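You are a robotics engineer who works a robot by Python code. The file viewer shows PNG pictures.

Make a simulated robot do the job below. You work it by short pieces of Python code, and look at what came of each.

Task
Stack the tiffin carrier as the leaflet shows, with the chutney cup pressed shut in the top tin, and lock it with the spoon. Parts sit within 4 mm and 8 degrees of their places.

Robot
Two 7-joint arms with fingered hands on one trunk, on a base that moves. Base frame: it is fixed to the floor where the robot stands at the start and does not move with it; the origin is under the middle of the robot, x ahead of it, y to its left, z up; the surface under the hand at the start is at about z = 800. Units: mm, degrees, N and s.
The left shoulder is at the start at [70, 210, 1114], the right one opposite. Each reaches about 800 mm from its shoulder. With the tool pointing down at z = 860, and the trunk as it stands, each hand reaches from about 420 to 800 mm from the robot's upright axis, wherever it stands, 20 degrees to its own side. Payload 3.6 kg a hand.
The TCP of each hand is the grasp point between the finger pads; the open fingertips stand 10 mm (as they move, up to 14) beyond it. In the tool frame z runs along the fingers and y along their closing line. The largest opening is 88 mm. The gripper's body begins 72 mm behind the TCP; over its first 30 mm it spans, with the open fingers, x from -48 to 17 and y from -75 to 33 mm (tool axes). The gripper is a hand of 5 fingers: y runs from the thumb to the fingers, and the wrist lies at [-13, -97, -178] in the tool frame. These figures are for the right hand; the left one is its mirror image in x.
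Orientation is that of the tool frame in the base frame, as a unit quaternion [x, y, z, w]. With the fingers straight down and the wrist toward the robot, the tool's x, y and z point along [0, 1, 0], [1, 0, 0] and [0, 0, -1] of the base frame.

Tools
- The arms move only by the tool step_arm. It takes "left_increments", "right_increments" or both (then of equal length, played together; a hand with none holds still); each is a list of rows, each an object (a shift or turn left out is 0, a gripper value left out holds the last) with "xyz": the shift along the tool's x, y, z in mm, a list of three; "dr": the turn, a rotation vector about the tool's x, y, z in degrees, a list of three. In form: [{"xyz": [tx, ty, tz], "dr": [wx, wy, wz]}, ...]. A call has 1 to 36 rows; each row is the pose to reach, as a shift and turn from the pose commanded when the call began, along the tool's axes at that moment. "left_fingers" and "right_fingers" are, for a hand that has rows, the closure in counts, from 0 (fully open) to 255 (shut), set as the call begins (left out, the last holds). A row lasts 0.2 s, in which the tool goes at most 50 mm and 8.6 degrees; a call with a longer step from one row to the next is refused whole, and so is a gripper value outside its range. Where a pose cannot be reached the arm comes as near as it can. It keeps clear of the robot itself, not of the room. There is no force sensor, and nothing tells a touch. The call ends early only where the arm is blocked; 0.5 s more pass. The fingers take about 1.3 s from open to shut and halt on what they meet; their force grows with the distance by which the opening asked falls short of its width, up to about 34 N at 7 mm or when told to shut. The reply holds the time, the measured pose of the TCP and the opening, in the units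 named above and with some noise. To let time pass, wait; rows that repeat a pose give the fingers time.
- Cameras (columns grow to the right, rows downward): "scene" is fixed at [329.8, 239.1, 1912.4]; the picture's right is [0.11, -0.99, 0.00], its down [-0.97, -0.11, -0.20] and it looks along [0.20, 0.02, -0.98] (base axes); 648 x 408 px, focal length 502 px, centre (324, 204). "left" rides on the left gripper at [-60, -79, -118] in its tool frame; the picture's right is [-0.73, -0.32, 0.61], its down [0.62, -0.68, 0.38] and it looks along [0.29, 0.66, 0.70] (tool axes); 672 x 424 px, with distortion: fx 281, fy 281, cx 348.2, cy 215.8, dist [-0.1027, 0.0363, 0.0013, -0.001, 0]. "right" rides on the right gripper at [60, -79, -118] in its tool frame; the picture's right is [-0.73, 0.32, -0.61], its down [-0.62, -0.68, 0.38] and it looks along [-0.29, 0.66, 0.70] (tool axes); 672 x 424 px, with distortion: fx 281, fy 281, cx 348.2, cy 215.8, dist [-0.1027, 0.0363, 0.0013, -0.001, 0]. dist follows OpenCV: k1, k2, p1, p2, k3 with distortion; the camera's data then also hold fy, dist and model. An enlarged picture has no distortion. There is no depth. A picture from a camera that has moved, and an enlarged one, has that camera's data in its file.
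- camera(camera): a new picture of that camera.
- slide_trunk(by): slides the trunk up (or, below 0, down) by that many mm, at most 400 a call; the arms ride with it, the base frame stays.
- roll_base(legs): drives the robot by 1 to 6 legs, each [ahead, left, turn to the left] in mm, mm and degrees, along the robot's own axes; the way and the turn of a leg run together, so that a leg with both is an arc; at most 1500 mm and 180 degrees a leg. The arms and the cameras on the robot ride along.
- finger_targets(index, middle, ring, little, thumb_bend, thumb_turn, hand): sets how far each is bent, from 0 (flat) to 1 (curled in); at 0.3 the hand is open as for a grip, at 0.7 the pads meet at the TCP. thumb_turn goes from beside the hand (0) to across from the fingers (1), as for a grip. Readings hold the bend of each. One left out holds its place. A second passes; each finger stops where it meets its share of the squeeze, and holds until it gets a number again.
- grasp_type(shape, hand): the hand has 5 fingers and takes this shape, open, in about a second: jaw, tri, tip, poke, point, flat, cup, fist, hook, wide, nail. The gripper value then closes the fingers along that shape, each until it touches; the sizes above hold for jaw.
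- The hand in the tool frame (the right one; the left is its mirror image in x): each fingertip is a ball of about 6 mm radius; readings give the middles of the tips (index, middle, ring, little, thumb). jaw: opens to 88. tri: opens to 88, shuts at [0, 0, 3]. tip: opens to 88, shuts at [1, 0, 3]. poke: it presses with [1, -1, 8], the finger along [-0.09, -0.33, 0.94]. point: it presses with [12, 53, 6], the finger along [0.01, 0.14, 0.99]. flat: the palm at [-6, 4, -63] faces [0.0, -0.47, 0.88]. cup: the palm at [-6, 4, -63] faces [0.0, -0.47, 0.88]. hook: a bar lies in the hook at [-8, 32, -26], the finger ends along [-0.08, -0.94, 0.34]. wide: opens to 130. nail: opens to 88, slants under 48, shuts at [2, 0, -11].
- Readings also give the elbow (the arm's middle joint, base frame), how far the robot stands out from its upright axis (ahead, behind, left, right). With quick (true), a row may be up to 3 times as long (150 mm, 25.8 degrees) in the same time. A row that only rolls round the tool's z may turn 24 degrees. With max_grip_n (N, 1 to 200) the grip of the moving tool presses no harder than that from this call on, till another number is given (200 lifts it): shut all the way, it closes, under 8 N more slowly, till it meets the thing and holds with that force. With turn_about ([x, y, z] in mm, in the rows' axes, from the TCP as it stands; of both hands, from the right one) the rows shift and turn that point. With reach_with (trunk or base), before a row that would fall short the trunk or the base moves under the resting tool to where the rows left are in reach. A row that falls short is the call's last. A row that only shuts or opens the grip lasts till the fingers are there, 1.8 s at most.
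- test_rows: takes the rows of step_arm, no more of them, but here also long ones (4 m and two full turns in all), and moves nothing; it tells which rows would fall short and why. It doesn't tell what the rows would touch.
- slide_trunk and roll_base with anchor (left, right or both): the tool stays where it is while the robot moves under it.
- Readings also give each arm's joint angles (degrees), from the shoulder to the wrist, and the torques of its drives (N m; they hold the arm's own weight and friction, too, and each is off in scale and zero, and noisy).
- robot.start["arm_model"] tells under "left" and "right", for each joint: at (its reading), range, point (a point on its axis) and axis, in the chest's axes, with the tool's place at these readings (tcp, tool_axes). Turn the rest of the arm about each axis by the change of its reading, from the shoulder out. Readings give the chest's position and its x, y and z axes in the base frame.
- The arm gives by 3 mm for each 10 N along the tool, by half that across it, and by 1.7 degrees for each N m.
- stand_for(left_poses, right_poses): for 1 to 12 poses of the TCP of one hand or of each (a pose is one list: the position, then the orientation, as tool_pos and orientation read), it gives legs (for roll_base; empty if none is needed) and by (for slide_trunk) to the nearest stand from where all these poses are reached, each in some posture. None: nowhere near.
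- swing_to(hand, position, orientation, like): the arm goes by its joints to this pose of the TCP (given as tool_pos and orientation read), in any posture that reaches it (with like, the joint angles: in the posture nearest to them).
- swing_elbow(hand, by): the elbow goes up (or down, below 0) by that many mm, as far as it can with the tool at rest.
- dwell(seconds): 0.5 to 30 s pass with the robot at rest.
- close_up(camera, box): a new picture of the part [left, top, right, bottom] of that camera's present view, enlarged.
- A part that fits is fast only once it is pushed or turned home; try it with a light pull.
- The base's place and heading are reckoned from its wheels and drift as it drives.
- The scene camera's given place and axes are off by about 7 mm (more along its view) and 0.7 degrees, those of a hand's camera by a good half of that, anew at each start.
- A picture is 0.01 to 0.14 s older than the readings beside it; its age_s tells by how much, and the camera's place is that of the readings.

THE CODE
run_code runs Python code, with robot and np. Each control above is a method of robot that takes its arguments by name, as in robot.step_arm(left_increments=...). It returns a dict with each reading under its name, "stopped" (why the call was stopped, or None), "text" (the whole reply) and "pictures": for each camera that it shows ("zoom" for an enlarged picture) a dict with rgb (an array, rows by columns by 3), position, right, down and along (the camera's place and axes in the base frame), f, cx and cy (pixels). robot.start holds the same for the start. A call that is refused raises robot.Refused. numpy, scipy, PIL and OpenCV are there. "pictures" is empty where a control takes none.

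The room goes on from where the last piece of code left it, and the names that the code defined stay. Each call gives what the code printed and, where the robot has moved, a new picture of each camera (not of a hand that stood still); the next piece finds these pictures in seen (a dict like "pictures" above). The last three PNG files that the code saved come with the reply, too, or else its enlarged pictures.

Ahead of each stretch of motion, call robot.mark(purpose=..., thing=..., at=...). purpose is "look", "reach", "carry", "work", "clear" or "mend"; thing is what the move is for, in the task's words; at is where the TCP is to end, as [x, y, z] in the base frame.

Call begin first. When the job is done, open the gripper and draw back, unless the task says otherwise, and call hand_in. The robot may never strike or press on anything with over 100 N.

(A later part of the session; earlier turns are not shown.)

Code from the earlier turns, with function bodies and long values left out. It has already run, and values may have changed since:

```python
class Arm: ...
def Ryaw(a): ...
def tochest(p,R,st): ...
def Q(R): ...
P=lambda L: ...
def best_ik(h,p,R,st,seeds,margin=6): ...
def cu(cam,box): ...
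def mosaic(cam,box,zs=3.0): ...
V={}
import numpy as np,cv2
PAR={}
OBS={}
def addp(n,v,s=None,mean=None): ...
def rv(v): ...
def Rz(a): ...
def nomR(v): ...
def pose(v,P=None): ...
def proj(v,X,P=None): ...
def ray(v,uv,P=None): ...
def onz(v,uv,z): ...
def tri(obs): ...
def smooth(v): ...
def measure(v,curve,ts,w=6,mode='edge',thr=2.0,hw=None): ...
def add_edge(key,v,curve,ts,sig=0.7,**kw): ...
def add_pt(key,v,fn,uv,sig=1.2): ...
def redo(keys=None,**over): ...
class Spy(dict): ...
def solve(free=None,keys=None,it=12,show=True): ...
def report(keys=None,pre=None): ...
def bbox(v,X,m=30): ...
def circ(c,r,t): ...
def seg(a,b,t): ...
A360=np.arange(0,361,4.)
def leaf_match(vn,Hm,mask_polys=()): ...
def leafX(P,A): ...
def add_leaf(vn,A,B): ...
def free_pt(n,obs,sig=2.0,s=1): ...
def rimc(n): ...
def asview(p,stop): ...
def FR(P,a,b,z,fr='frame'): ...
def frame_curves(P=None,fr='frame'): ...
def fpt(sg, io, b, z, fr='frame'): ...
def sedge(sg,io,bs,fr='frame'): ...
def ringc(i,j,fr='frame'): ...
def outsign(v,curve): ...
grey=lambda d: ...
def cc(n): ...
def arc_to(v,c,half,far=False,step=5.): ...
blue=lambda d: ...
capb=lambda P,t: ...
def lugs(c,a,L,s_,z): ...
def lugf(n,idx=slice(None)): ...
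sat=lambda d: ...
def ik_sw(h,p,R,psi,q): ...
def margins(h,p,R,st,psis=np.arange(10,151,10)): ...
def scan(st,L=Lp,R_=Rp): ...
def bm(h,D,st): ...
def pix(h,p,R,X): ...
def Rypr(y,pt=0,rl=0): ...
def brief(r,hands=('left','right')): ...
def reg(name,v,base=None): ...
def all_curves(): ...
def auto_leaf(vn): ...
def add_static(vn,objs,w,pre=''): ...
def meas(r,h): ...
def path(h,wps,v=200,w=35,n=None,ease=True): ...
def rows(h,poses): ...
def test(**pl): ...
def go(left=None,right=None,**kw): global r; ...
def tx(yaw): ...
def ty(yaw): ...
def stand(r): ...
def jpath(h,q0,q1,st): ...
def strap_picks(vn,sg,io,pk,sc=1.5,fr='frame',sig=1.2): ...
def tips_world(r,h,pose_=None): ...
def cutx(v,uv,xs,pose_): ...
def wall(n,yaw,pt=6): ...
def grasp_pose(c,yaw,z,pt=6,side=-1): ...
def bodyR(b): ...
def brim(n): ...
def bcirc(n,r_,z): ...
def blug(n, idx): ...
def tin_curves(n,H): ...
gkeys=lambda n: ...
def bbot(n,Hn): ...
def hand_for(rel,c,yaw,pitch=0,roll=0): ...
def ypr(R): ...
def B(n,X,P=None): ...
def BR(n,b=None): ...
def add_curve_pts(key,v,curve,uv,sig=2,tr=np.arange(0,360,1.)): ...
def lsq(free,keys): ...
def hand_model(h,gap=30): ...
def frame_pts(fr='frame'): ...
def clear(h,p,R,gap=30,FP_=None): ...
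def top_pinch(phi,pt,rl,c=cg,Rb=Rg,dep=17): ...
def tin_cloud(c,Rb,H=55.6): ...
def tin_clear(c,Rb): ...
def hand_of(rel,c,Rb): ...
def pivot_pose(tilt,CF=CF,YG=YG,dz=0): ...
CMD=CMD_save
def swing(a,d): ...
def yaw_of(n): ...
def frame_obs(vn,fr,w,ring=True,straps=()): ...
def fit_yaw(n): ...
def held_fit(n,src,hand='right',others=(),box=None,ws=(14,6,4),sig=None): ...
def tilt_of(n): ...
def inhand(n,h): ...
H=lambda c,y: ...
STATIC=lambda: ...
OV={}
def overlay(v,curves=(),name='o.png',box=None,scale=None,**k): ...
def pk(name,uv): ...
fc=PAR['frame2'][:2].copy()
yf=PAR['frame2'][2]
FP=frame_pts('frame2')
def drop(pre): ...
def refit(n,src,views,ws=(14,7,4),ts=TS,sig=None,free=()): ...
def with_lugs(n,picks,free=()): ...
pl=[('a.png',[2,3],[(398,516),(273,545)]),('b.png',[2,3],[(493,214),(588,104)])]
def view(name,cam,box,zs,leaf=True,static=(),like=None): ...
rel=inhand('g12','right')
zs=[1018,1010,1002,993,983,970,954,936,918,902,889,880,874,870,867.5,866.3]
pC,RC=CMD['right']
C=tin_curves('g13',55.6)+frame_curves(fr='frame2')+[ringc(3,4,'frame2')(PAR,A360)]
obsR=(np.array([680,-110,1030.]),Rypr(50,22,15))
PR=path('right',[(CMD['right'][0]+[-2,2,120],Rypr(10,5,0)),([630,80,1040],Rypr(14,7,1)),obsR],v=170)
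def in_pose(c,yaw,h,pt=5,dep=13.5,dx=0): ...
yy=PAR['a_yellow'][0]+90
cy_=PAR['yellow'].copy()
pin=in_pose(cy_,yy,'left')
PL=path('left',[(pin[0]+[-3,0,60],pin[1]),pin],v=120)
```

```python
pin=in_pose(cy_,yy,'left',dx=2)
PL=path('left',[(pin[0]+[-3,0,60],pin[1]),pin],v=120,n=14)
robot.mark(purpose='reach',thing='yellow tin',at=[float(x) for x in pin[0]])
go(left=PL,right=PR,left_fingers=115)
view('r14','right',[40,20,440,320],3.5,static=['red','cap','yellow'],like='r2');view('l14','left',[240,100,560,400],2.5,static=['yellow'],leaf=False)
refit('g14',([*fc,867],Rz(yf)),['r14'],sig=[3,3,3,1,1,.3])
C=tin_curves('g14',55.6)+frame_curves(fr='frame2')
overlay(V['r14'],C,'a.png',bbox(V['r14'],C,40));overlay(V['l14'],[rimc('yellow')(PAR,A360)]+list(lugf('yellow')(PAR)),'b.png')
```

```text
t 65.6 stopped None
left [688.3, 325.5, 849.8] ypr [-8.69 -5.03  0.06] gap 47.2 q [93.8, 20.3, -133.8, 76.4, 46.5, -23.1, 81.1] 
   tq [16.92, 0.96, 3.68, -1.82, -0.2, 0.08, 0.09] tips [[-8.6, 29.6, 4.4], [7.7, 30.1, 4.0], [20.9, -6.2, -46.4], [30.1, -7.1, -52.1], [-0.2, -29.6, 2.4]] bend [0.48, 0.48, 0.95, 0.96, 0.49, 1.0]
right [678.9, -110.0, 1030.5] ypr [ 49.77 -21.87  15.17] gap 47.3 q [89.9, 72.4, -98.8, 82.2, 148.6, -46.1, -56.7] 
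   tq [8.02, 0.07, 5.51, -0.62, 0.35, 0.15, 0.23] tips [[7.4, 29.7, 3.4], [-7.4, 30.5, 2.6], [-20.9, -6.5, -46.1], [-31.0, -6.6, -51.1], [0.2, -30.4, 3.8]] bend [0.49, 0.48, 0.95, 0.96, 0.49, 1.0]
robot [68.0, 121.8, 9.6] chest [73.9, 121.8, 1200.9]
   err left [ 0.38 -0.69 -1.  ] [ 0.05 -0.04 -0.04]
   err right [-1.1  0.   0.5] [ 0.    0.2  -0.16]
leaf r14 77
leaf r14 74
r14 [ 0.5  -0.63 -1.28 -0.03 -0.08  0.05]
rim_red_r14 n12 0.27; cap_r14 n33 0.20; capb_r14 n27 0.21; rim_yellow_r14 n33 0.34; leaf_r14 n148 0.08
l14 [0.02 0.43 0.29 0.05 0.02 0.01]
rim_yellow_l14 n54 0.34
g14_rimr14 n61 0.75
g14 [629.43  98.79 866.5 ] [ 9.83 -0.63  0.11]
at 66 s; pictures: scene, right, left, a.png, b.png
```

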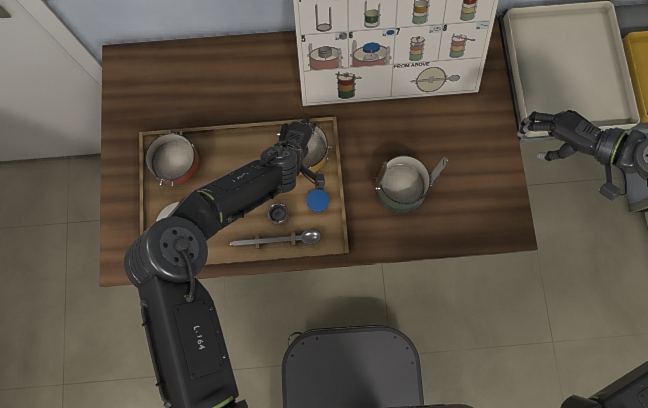

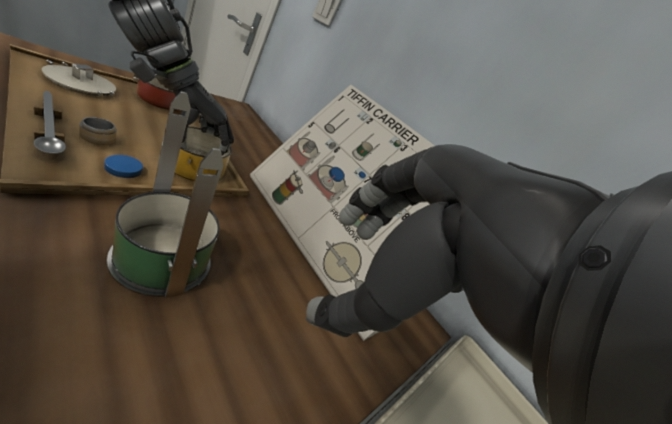

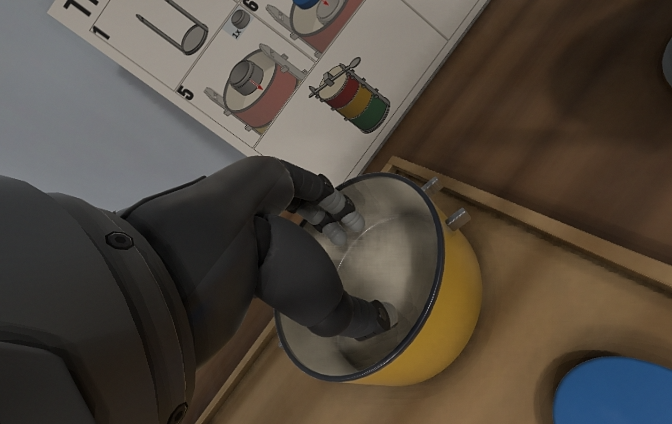

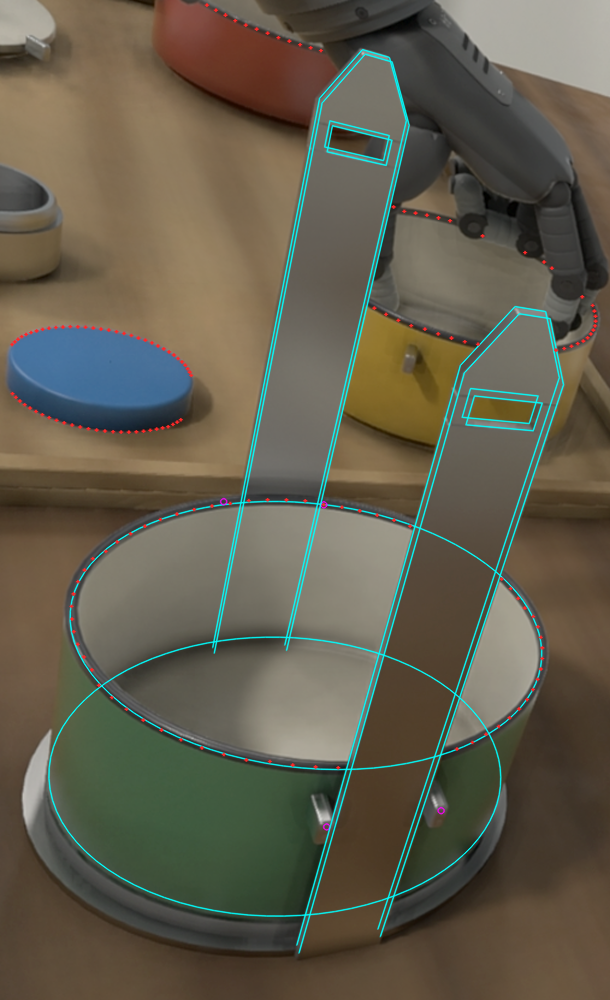

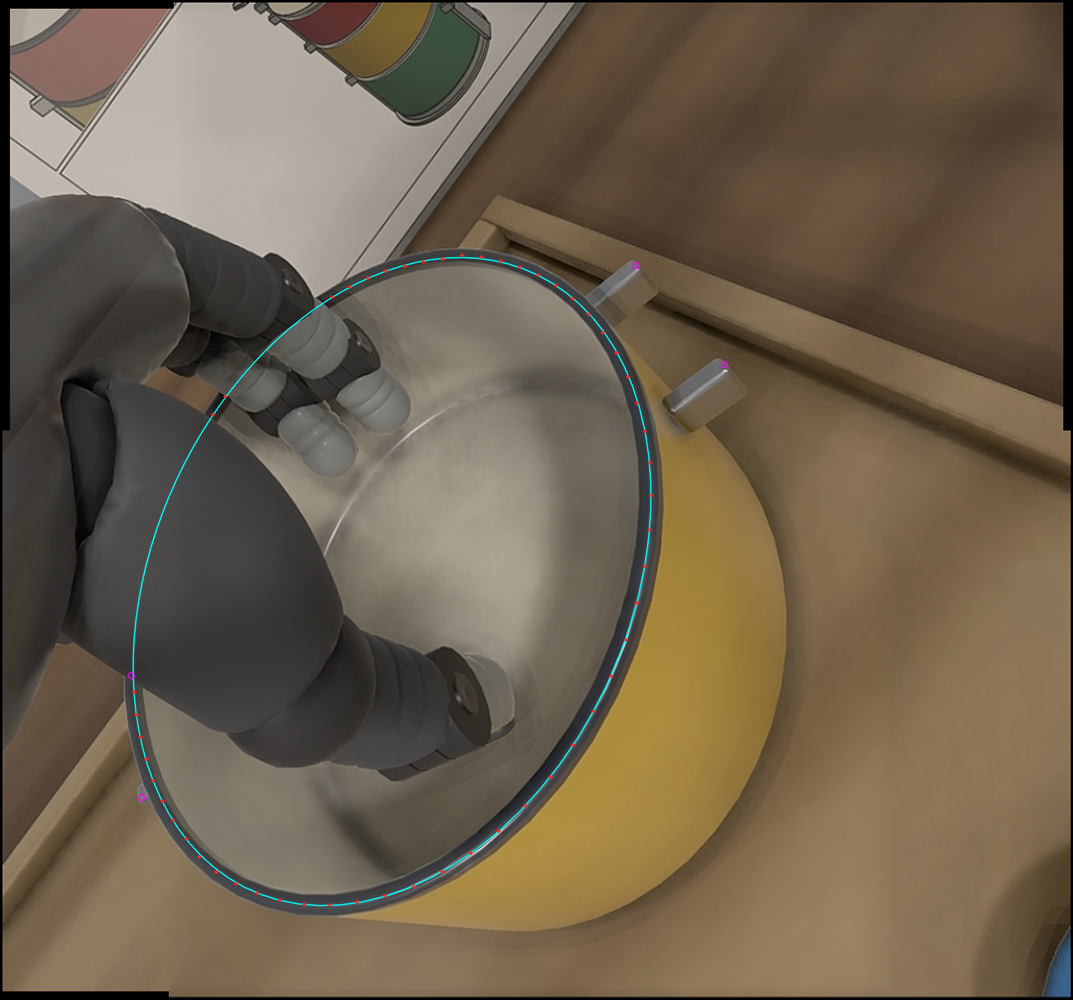

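```python
r=robot.finger_targets(index=0.285,middle=0.425,thumb_bend=0.29,hand='left');brief(r,['left'])
robot.mark(purpose='carry',thing='yellow tin',at=[float(x) for x in pin[0]+[0,0,20]])
go(left=path('left',[(pin[0]+[0,0,20],pin[1])],n=2))
view('l15','left',[240,0,560,400],2.5)
refit('y1',(cy_+[0,0,20],Rz(yy)),['l15'])
overlay(V['l15'],tin_curves('y1',48.6),'a.png')
```

```text
t 66.8 stopped None
left [688.2, 325.4, 850.1] ypr [-8.78 -5.2   0.07] gap 76.8 q [93.8, 20.5, -133.7, 76.5, 46.2, -23.2, 81.3] 
   tq [16.52, 0.73, 3.69, -1.88, -0.17, 0.13, 0.06] tips [[-4.3, 44.2, 3.1], [8.6, 36.1, 3.6], [20.9, -6.2, -46.4], [30.1, -7.1, -52.1], [4.5, -47.3, 1.0]] bend [0.35, 0.43, 0.95, 0.96, 0.33, 1.0]
robot [68.0, 121.8, 9.6] chest [73.9, 121.8, 1200.9]
t 67.7 stopped None
left [688.0, 326.6, 870.9] ypr [-8.78 -5.2   0.07] gap 76.8 q [95.5, 22.4, -131.3, 79.0, 50.1, -25.3, 76.3] 
   tq [17.6, 0.89, 3.98, -1.9, -0.18, 0.28, 0.04] tips [[-5.2, 45.0, 3.1], [8.9, 37.9, 2.3], [20.9, -6.2, -46.4], [30.1, -7.1, -52.1], [7.6, -45.6, 1.6]] bend [0.35, 0.41, 0.95, 0.96, 0.33, 1.0]
robot [68.0, 121.8, 9.6] chest [73.9, 121.9, 1201.0]
   err left [0.08 0.41 0.1 ] [ 0.04 -0.21 -0.13]
leaf l15 45
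leaf l15 51
l15 [-0.51  0.6  -0.16  0.02 -0.01  0.04]
leaf_l15 n102 0.07
y1_riml15 n34 1.23
y1 [687.28 328.83 887.03] [-8.62  1.67  1.53]
at 68 s; pictures: scene, left, a.png
```

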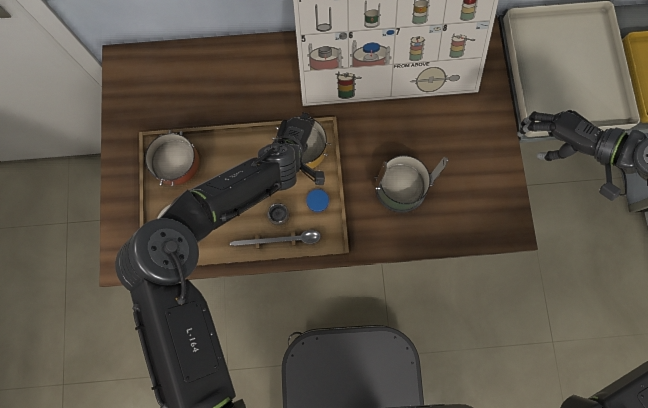

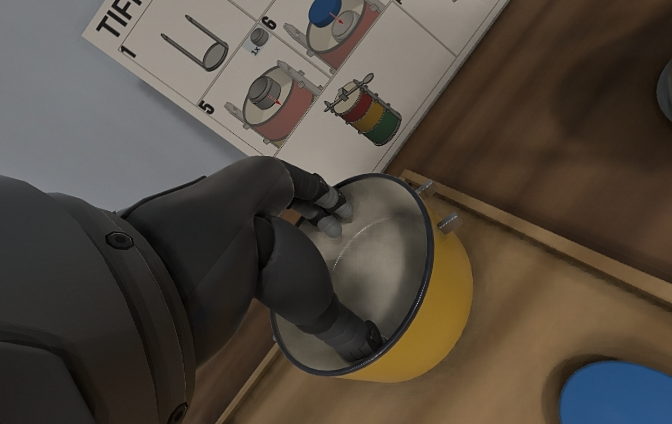

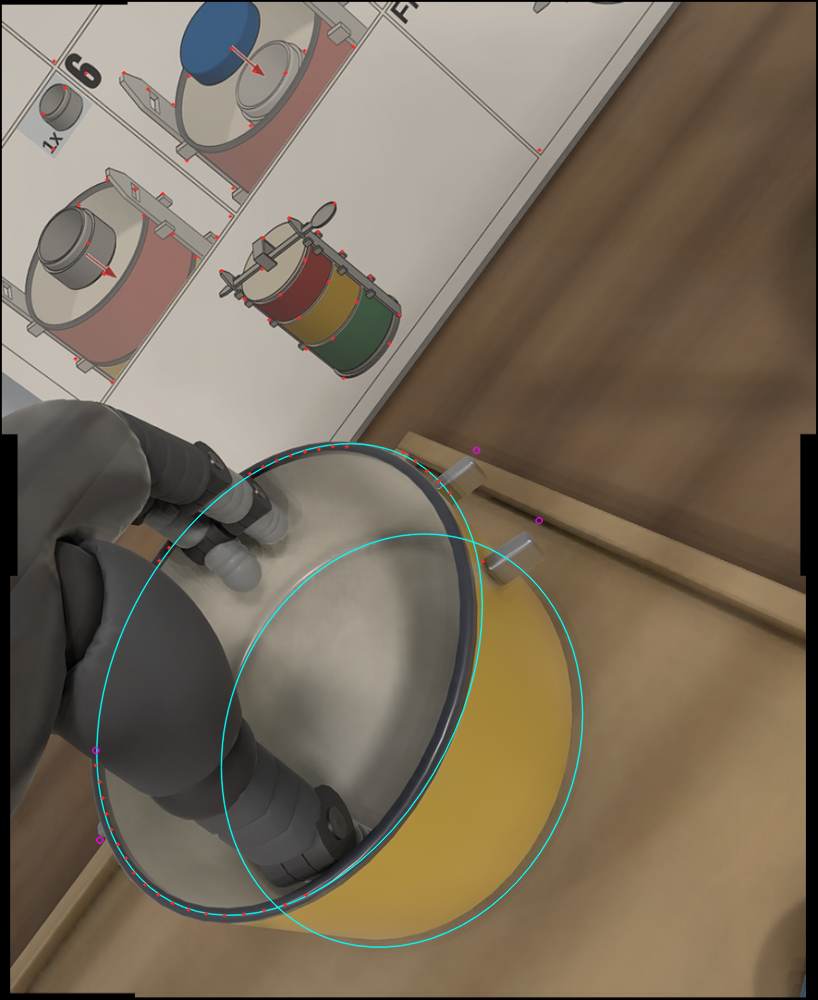

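```python
refit('y1',(cy_+[0,3,20],Rz(yy)),['l15'],ws=(30,14,7,4))
with_lugs('y1',[('a.png',[0,1],[(473,456),(531,535)])])
overlay(V['l15'],tin_curves('y1',48.6),'a.png')
print(inhand('y1','left')[0])
```

```text
y1_riml15 n53 0.37
y1 [689.08 331.43 885.55] [-8.64  0.27  0.33]
y1_riml15 n51 0.29; y1_lug0 n4 2.25
y1 [689.02 331.36 885.57] [-11.26   0.38   0.23] []
[  5.28   1.6  -14.69]
at 68 s; pictures: a.png
```

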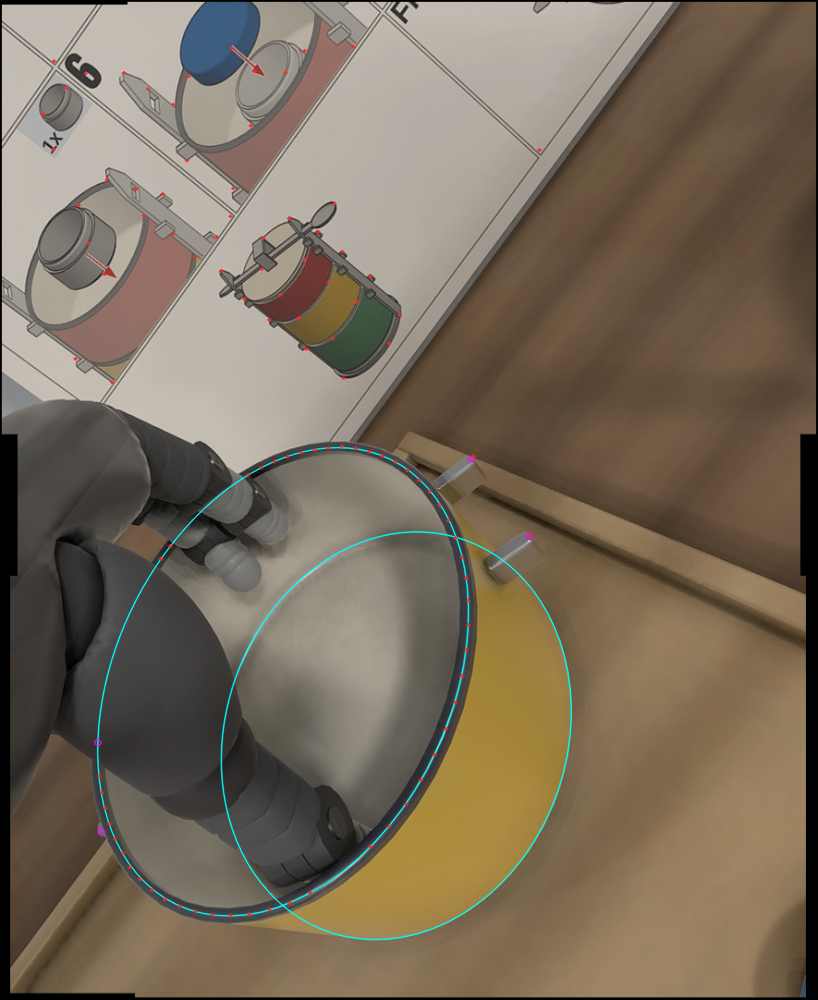

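```python
rel=inhand('y1','left')
PL=path('left',[H([680,315,960],-8),H([648,235,1076],2),H([*fc,1070],yf)],v=130,w=22)
def tcl(ps,Hh): return [[float(x) for x in (lambda X:(round((np.linalg.norm(X[:,None]-FP[None],axis=2).min()-1.3),1),round(X[:,2].min())))(tin_cloud(p+R@rel[0],R@rel[1],Hh))] for p,R in ps]
print(tcl(PL,48.6));t=test(left=PL+[H([*fc,z],yf) for z in(1000,915)])
if 'every row' in t['text']:
    robot.mark(purpose='carry',thing='yellow tin',at=[float(x) for x in PL[-1][0]])
    go(left=PL)
    view('r16','right',[60,0,440,320],3.2,static=['red','cap'],like='r14');view('l16','left',[240,0,600,400],2.6)
    pC,RC=CMD['left'];refit('y2',(pC+RC@rel[0],RC@rel[1]),['l16','r16'],ws=(25,12,6,4),free=['n_l16','n_r16'])
    C=tin_curves('y2',48.6)+frame_curves(fr='frame2')
    overlay(V['r16'],C,'a.png',bbox(V['r16'],C,40));overlay(V['l16'],C,'b.png',bbox(V['l16'],C,40))
```

```text
[[115.2, 841.0], [109.8, 863.0], [103.2, 887.0], [93.4, 909.0], [80.5, 929.0], [65.9, 949.0], [52.8, 969.0], [46.2, 989.0], [33.9, 1006.0], [22.6, 1015.0], [17.2, 1017.0], [16.1, 1016.0], [15.0, 1015.0], [14.0, 1014.0], [13.1, 1013.0], [15.1, 1013.0]]
every row is in reach
left fingertips at the last pose, as now bent (base frame): [[676.0, 98.0, 902.0], [666.0, 110.0, 901.0], [616.0, 111.0, 945.0], [612.0, 120.0, 951.0], [584.0, 91.0, 895.0]]
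t 71.4 stopped None
left [630.7, 92.3, 1054.7] ypr [12.53 -5.28 -0.17] gap 77.1 q [108.0, -3.6, -106.7, 83.2, 66.6, -75.2, 96.0] 
   tq [14.68, 2.27, 4.79, -2.5, -0.67, -0.1, 0.08] tips [[-5.2, 45.0, 3.1], [8.9, 37.9, 2.3], [20.9, -6.2, -46.4], [30.1, -7.1, -52.1], [7.6, -45.6, 1.6]] bend [0.35, 0.41, 0.95, 0.96, 0.33, 1.0]
robot [68.0, 121.8, 9.6] chest [74.2, 120.7, 1202.6]
   err left [ 0.13 -0.8  -0.55] [0.05 0.1  0.06]
leaf r16 75
leaf r16 76
r16 [ 0.33 -0.16 -0.67 -0.12 -0.08  0.03]
cap_r16 n33 0.23; capb_r16 n27 0.23; leaf_r16 n152 0.05
leaf l16 75
leaf l16 78
l16 [-0.27  0.84 -0.21 -0.02  0.02  0.17]
leaf_l16 n156 0.06
y2_riml16 n52 0.35; y2_rimr16 n57 0.44
y2 [ 630.14   98.22 1068.81] [ 9.83  0.18 -0.35]
at 71 s; pictures: scene, left, a.png, b.png
```

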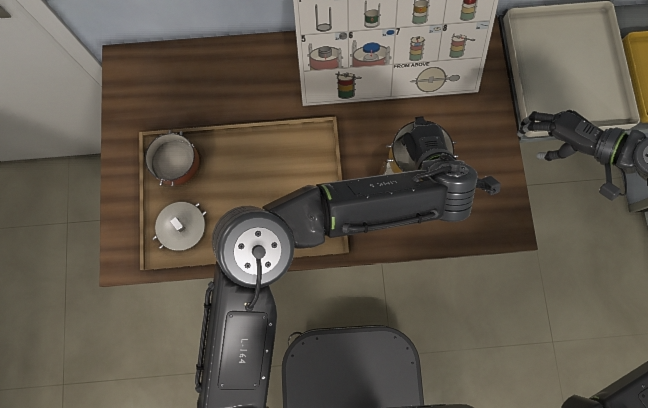

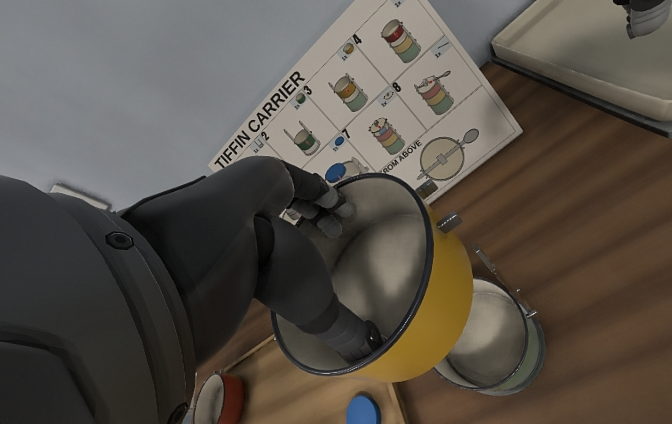

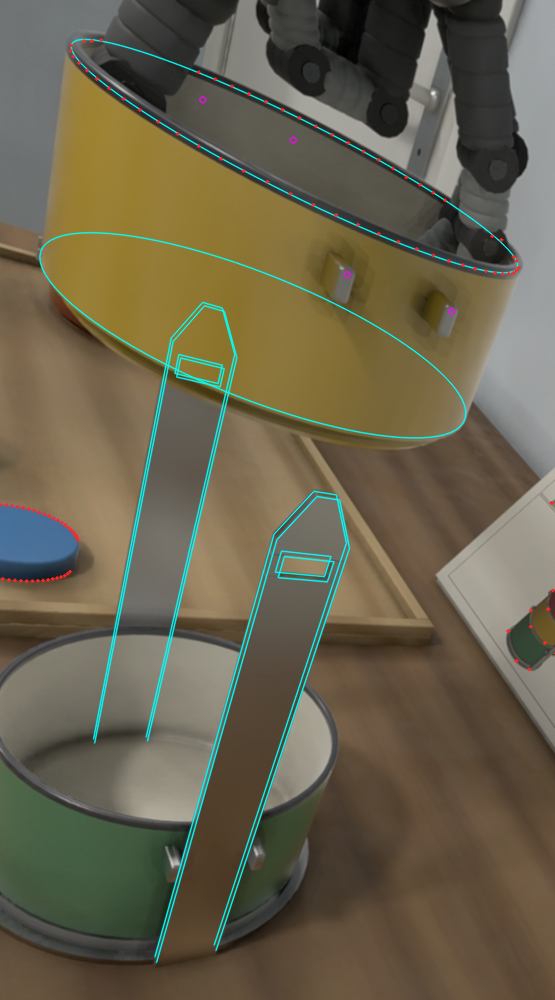

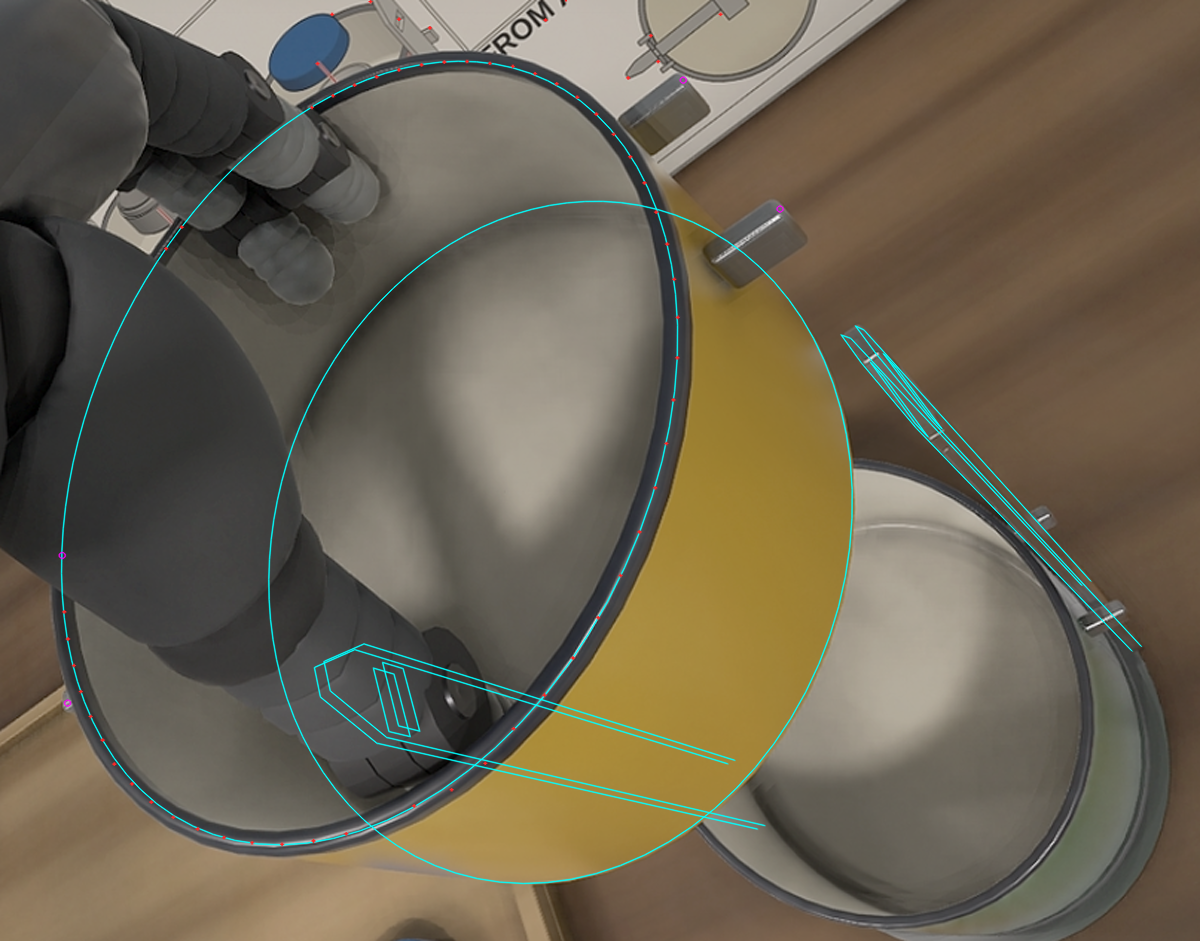

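```python
rel=inhand('y2','left')
zs=[1064,1057,1050,1042,1032,1022,1013,1004,995,984,970,955,941,931,925,921,918.5,917]
PL=[H([*fc,z],yf) for z in zs];print([clear('left',*p,gap=75)[0] for p in PL])
robot.mark(purpose='carry',thing='yellow tin',at=[float(x) for x in PL[-1][0]])
go(left=PL)
view('r17','right',[60,60,440,320],3.2,static=['cap'],like='r16');view('l17','left',[240,0,600,400],2.6)
pC,RC=CMD['left'];refit('y3',(pC+RC@rel[0],RC@rel[1]),['l17','r17'],ws=(15,6,4),free=['n_l17','n_r17'])
C=tin_curves('y3',48.6)+frame_curves(fr='frame2')
overlay(V['r17'],[],'a.png',bbox(V['r17'],C,40),pts=False);overlay(V['l17'],C,'b.png')
```

```text
[67, 63, 60, 57, 49, 41, 34, 28, 24, 22, 19, 13, 13, 13, 13, 13, 13, 13]
t 75.2 stopped None
left [630.4, 91.1, 905.3] ypr [12.36 -5.37 -0.09] gap 77.0 q [78.0, -3.1, -99.6, 78.0, 36.5, -78.8, 94.6] 
   tq [13.58, -0.28, 4.02, 0.86, -0.31, -0.12, 0.1] tips [[-6.0, 45.7, 2.9], [8.9, 37.9, 2.3], [20.9, -6.2, -46.4], [30.1, -7.1, -52.1], [7.8, -45.1, 0.6]] bend [0.34, 0.41, 0.95, 0.96, 0.33, 1.0]
robot [68.0, 121.8, 9.6] chest [74.2, 120.8, 1202.0]
   err left [ 0.3  -2.22  1.89] [-0.23  0.15 -0.1 ]
leaf r17 76
leaf r17 75
r17 [ 0.24 -0.17 -0.48 -0.13 -0.08  0.02]
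cap_r17 n24 0.14; capb_r17 n12 0.12; leaf_r17 n150 0.07
leaf l17 46
leaf l17 49
l17 [-0.31  1.29  0.66  0.1  -0.09  0.14]
leaf_l17 n98 0.07
y3_riml17 n52 0.36; y3_rimr17 n43 0.89
y3 [629.3   97.88 919.15] [ 9.83 -0.04  0.03]
at 75 s; pictures: scene, left, a.png, b.png
```

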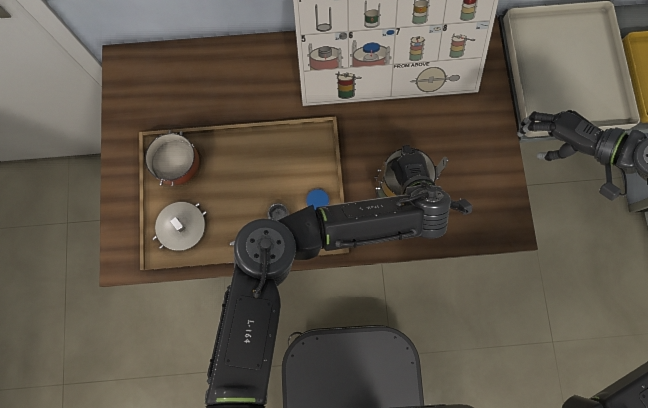

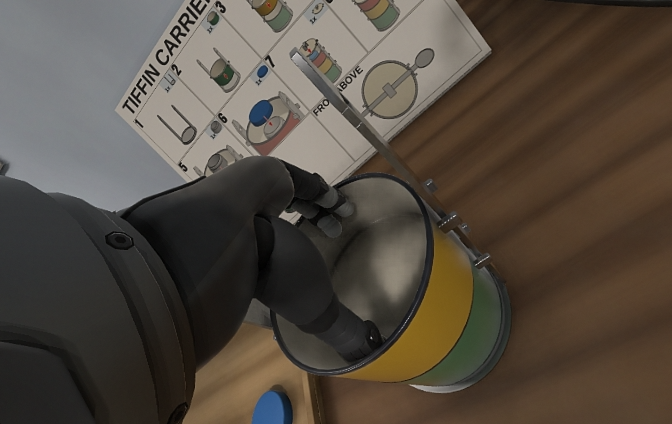

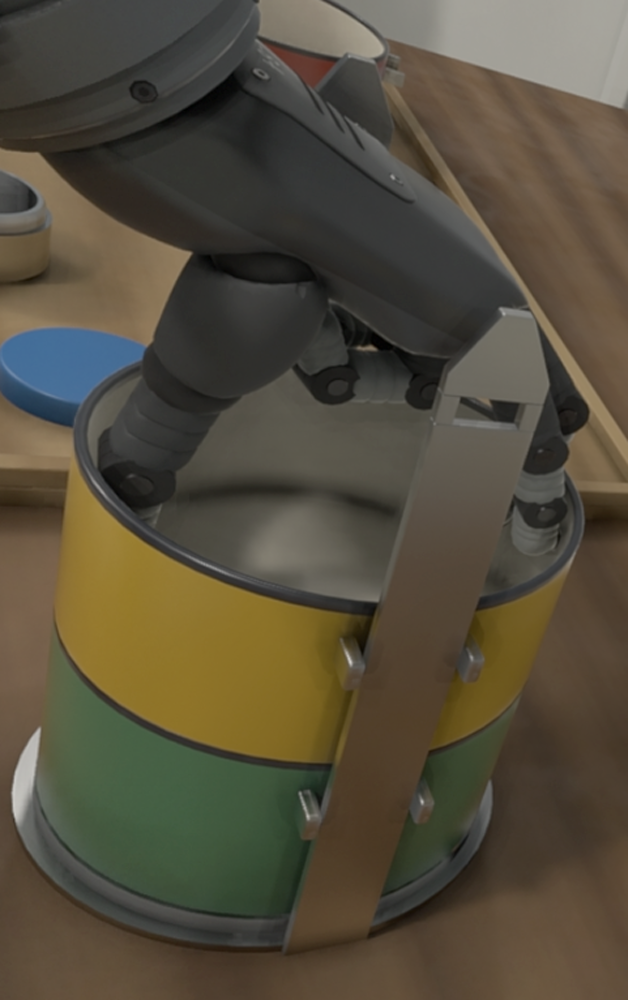

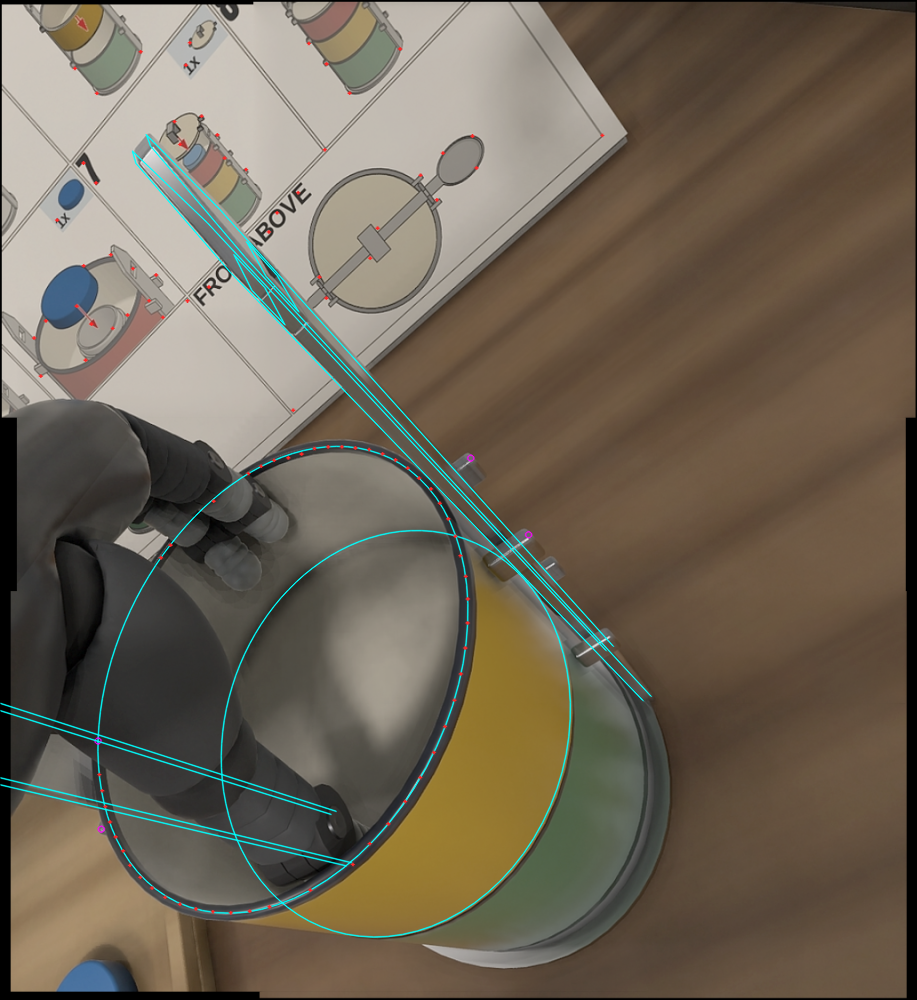

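```python
robot.mark(purpose='clear',thing='yellow tin',at=[630,100,1030])
go(left=[(CMD['left'][0]+[0,0,1.0],CMD['left'][1])],left_fingers=115)
solve(keys=[k for k in OBS if not k.startswith(('g','y'))],show=['red','cup','cap','lid','dleft','dright','frame2','a_red','a_lid'])
cr_=PAR['red'].copy();st=stand(r)
for yr in(PAR['a_red'][0]+90,PAR['a_red'][0]-90):
    pin=in_pose(cr_,yr,'left',dx=3);print(yr,[round(x[0]) for x in margins('left',*pin,st)])
    pC,RC=CMD['left'];sg=np.sign(yr)
    wp=[(pC+[0,0,120],RC),(np.array([625,200,1040.]),Rypr(10+sg*15,5)),(pin[0]+[0,-20,70],Rypr(yr-sg*5,5)),pin]
    PL=path('left',wp,v=220,w=38);print(len(PL))
    back=[(pin[0]+[0,0,60],pin[1]),(np.array([630,400,1000.]),Rypr((yr+10)/2,5)),(np.array([630,240,1050.]),Rypr(10+sg*15,5)),(np.array([630,95,1050.]),Rypr(11,5)),(np.array([630,95,950.]),Rypr(11,5))]
    test(left=PL+back)
```

```text
t 76.0 stopped None
left [630.4, 91.4, 904.9] ypr [12.27 -5.46 -0.02] gap 49.8 q [78.0, -3.1, -99.6, 77.9, 36.4, -78.8, 94.5] 
   tq [14.47, -0.11, 4.5, 0.79, -0.45, 0.03, 0.06] tips [[-6.4, 30.1, 2.6], [7.5, 29.7, 3.4], [20.9, -6.2, -46.4], [30.1, -7.1, -52.1], [0.3, -31.6, 2.9]] bend [0.48, 0.48, 0.95, 0.96, 0.47, 0.99]
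robot [68.0, 121.8, 9.6] chest [74.0, 120.9, 1201.9]
   err left [ 0.3  -1.92  0.49] [-0.13  0.08 -0.19]
dleft [-3.5   0.31 -6.33 -0.06 -0.28 -0.01] +- [0.75 0.63 0.54 0.05 0.05 0.05]
dright [ 0.82  4.12 -1.37 -0.2  -0.16  0.26] +- [0.76 0.68 0.6  0.05 0.04 0.05]
red [629.5  618.77 856.42] +- [0.52 0.52 0.89]
cap [574.89 283.86 818.38  25.19] +- [0.4  0.38 0.87 0.04]
cup [532.72 367.11 835.15  20.88] +- [0.43 0.41 0.93 0.05]
lid [483.76 582.41 818.04  54.74] +- [0.52 0.54 0.93 0.09]
a_red [1.27] +- [0.23]
a_lid [-44.16] +- [0.23]
frame2 [629.56  97.94   9.8 ] +- [0.43 0.38 0.06]
91.2657156430357 [-2, -4, -5, -6, -6, -5, -4, -2, 0, 3, 6, 9, 13, 6, -5]
18
every row is in reach
left fingertips at the last pose, as now bent (base frame): [[661.0, 94.0, 950.0], [658.0, 108.0, 950.0], [616.0, 114.0, 995.0], [613.0, 122.0, 1001.0], [600.0, 89.0, 944.0]]
-88.7342843569643 [-99, -99, -99, -99, -99, -99, -99, -99, -99, -99, -99, -99, -99, -99, -99]
19
left hand would fall short: row 16, 17, 18, 19, 20, 21 (row 16: joint 5, 6 at its end (1 is at the shoulder); short by 36.0 mm and 7.0 degrees; another posture of the arm reaches the last pose; with reach_with the robot looks for a place from which the rows are in reach)
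left fingertips at the last pose, as now bent (base frame): [[661.0, 94.0, 950.0], [658.0, 108.0, 950.0], [616.0, 114.0, 995.0], [613.0, 122.0, 1001.0], [600.0, 89.0, 944.0]]
at 76 s; pictures: scene, left
```

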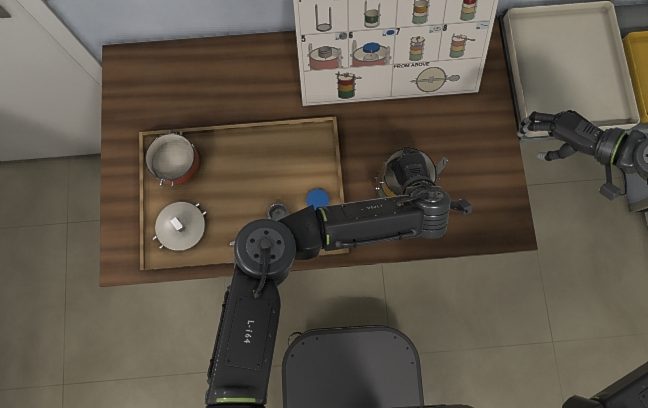

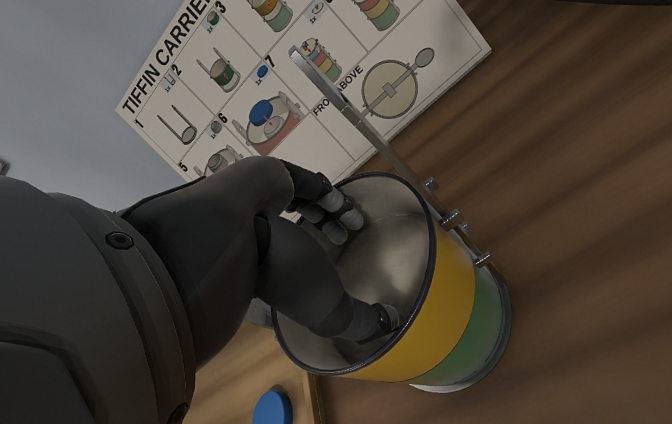

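```python
def in_pose(c,yaw,h,pt=5,dep=13.5,dx=0,dy=0.3):
    R=Rypr(yaw,pt);return np.array(c,float)-R@[dx,dy,-dep],R
yr=PAR['a_red'][0]+90;pin=in_pose(cr_,yr,'left',dx=3);pC,RC=CMD['left']
wp=[(pC+[0,0,125],RC),(np.array([625,200,1045.]),Rypr(25,5)),(pin[0]+[0,-10,75],Rypr(yr-3,5)),pin]
PL=path('left',wp,v=200,w=36);print([clear('left',*p,gap=50)[0] for p in PL[:9]],[p[0].round() for p in PL[-6:]])
robot.mark(purpose='reach',thing='red tin',at=[float(x) for x in pin[0]])
go(left=PL)
view('l18','left',[240,140,560,400],2.5,static=['red'],leaf=False)
overlay(V['l18'],[rimc('red')(PAR,A360)]+list(lugf('red')(PAR)),'b.png')
```

```text
[13, 20, 32, 41, 31, 32, 54, 82, 111] [array([631., 525., 944.]), array([632., 563., 933.]), array([632., 594., 915.]), array([632., 612., 887.]), array([632., 618., 859.]), array([632., 620., 843.])]
t 80.7 stopped None
left [632.1, 618.5, 843.6] ypr [91.5  -4.81 -0.18] gap 47.3 q [84.9, 25.2, -130.0, 45.5, 74.0, -69.4, 116.3] 
   tq [16.71, 0.73, 1.86, -2.79, -0.4, -0.14, 0.03] tips [[-6.4, 30.1, 2.6], [7.5, 29.7, 3.4], [20.9, -6.2, -46.4], [30.1, -7.1, -52.1], [-0.7, -30.8, 2.1]] bend [0.48, 0.48, 0.95, 0.96, 0.5, 1.0]
robot [68.0, 121.8, 9.6] chest [73.5, 122.8, 1201.6]
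   err left [-0.38 -1.22  0.65] [-0.18 -0.18  0.22]
l18 [ 0.63  0.08  1.04  0.06  0.08 -0.02]
rim_red_l18 n54 1.24
at 81 s; pictures: scene, left, b.png
```

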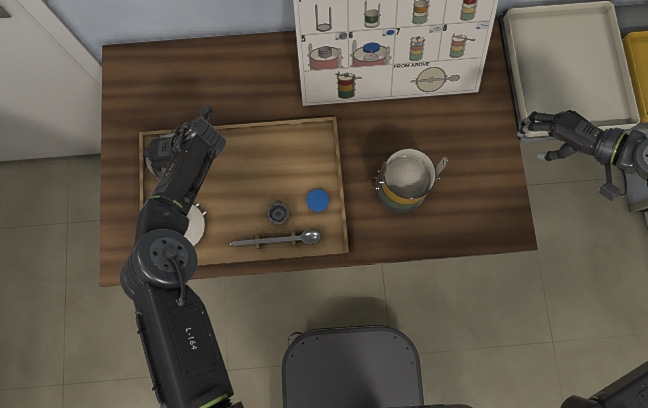

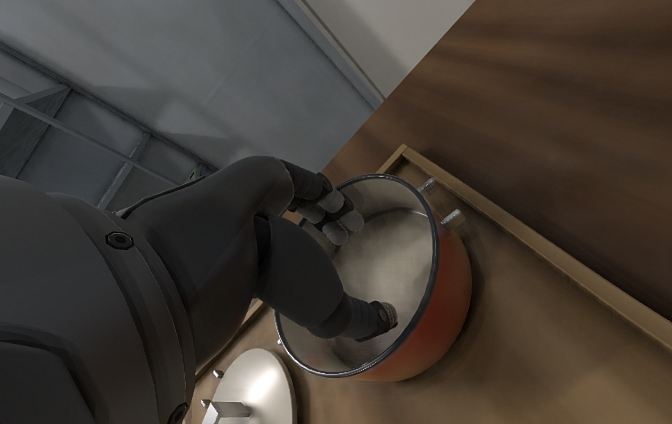

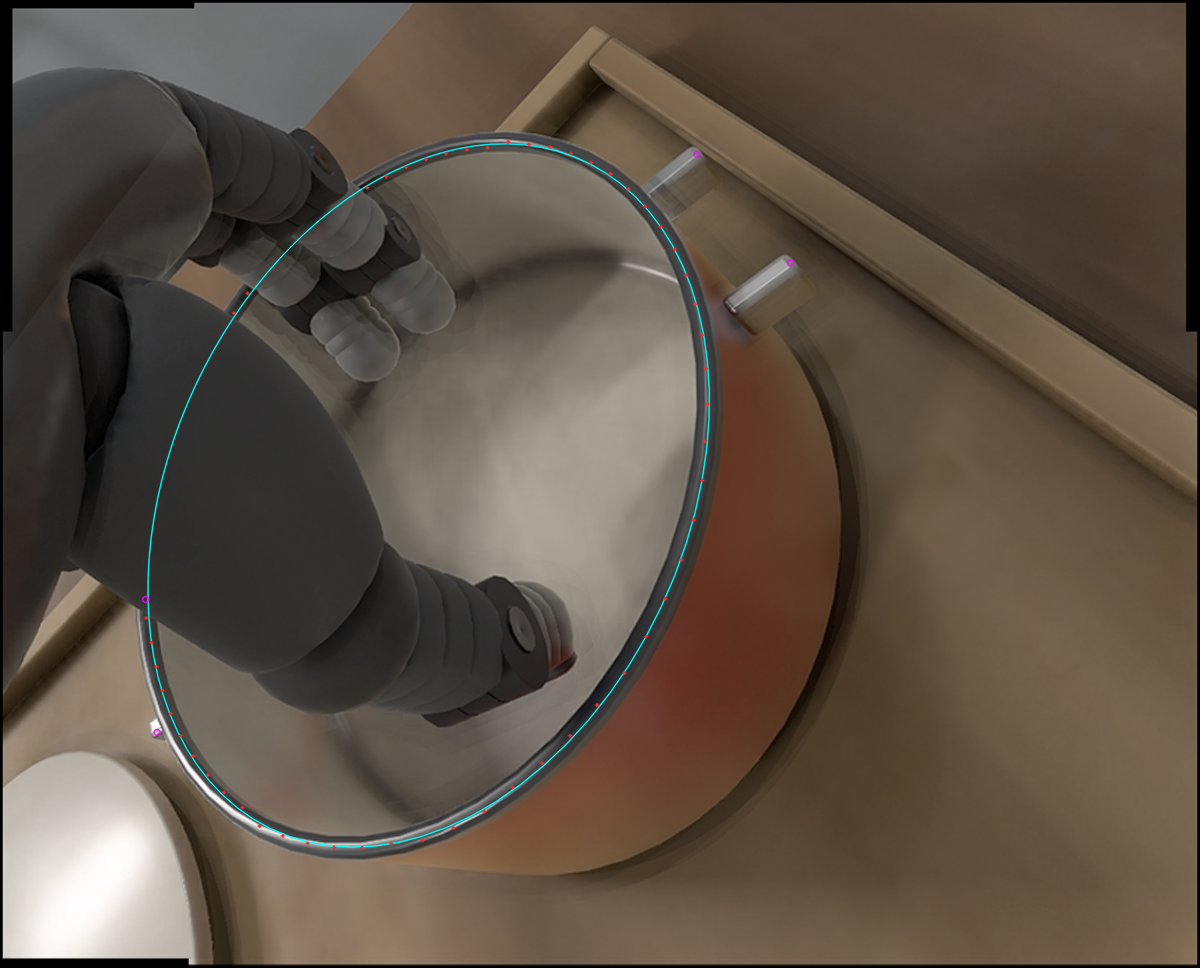

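```python
r=robot.finger_targets(index=0.285,middle=0.425,thumb_bend=0.29,hand='left');brief(r,['left'])
robot.mark(purpose='carry',thing='red tin',at=[float(x) for x in pin[0]+[0,0,20]])
go(left=path('left',[(pin[0]+[0,0,20],pin[1])],n=2))
reg('l19',mosaic('left',[240,140,560,400],2.5))
refit('rd1',(cr_+[-2,0,20],Rz(yr)),['l19'],ws=(30,14,7,4))
overlay(V['l19'],tin_curves('rd1',40.8),'a.png')
```

```text
t 82.0 stopped None
left [632.1, 618.0, 843.0] ypr [91.37 -5.04  0.05] gap 76.1 q [84.8, 25.0, -130.2, 45.3, 73.9, -69.6, 116.4] 
   tq [17.13, 1.34, 1.84, -2.33, -0.31, 0.03, 0.11] tips [[-4.7, 44.8, 4.1], [9.7, 37.6, 5.1], [20.9, -6.2, -46.4], [30.1, -7.1, -52.1], [0.8, -45.4, 2.0]] bend [0.34, 0.41, 0.95, 0.96, 0.33, 0.98]
robot [68.0, 121.8, 9.6] chest [73.5, 122.5, 1201.6]
t 83.0 stopped None
left [632.7, 619.5, 861.8] ypr [91.38 -4.93 -0.06] gap 76.1 q [87.7, 26.9, -129.7, 49.2, 73.3, -71.4, 116.6] 
   tq [17.28, 0.54, 2.22, -3.02, -0.47, -0.34, 0.03] tips [[-5.4, 46.3, 3.9], [9.7, 37.9, 5.5], [20.9, -6.2, -46.4], [30.1, -7.1, -52.1], [-1.8, -45.5, 1.8]] bend [0.33, 0.41, 0.95, 0.96, 0.33, 0.99]
robot [68.0, 121.8, 9.6] chest [73.8, 123.0, 1201.6]
   err left [ 0.22 -0.22 -1.15] [-0.07 -0.06  0.11]
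rd1_riml19 n53 0.70
rd1 [632.17 619.26 876.41] [91.26  0.29 -2.04]
at 83 s; pictures: scene, left, a.png
```

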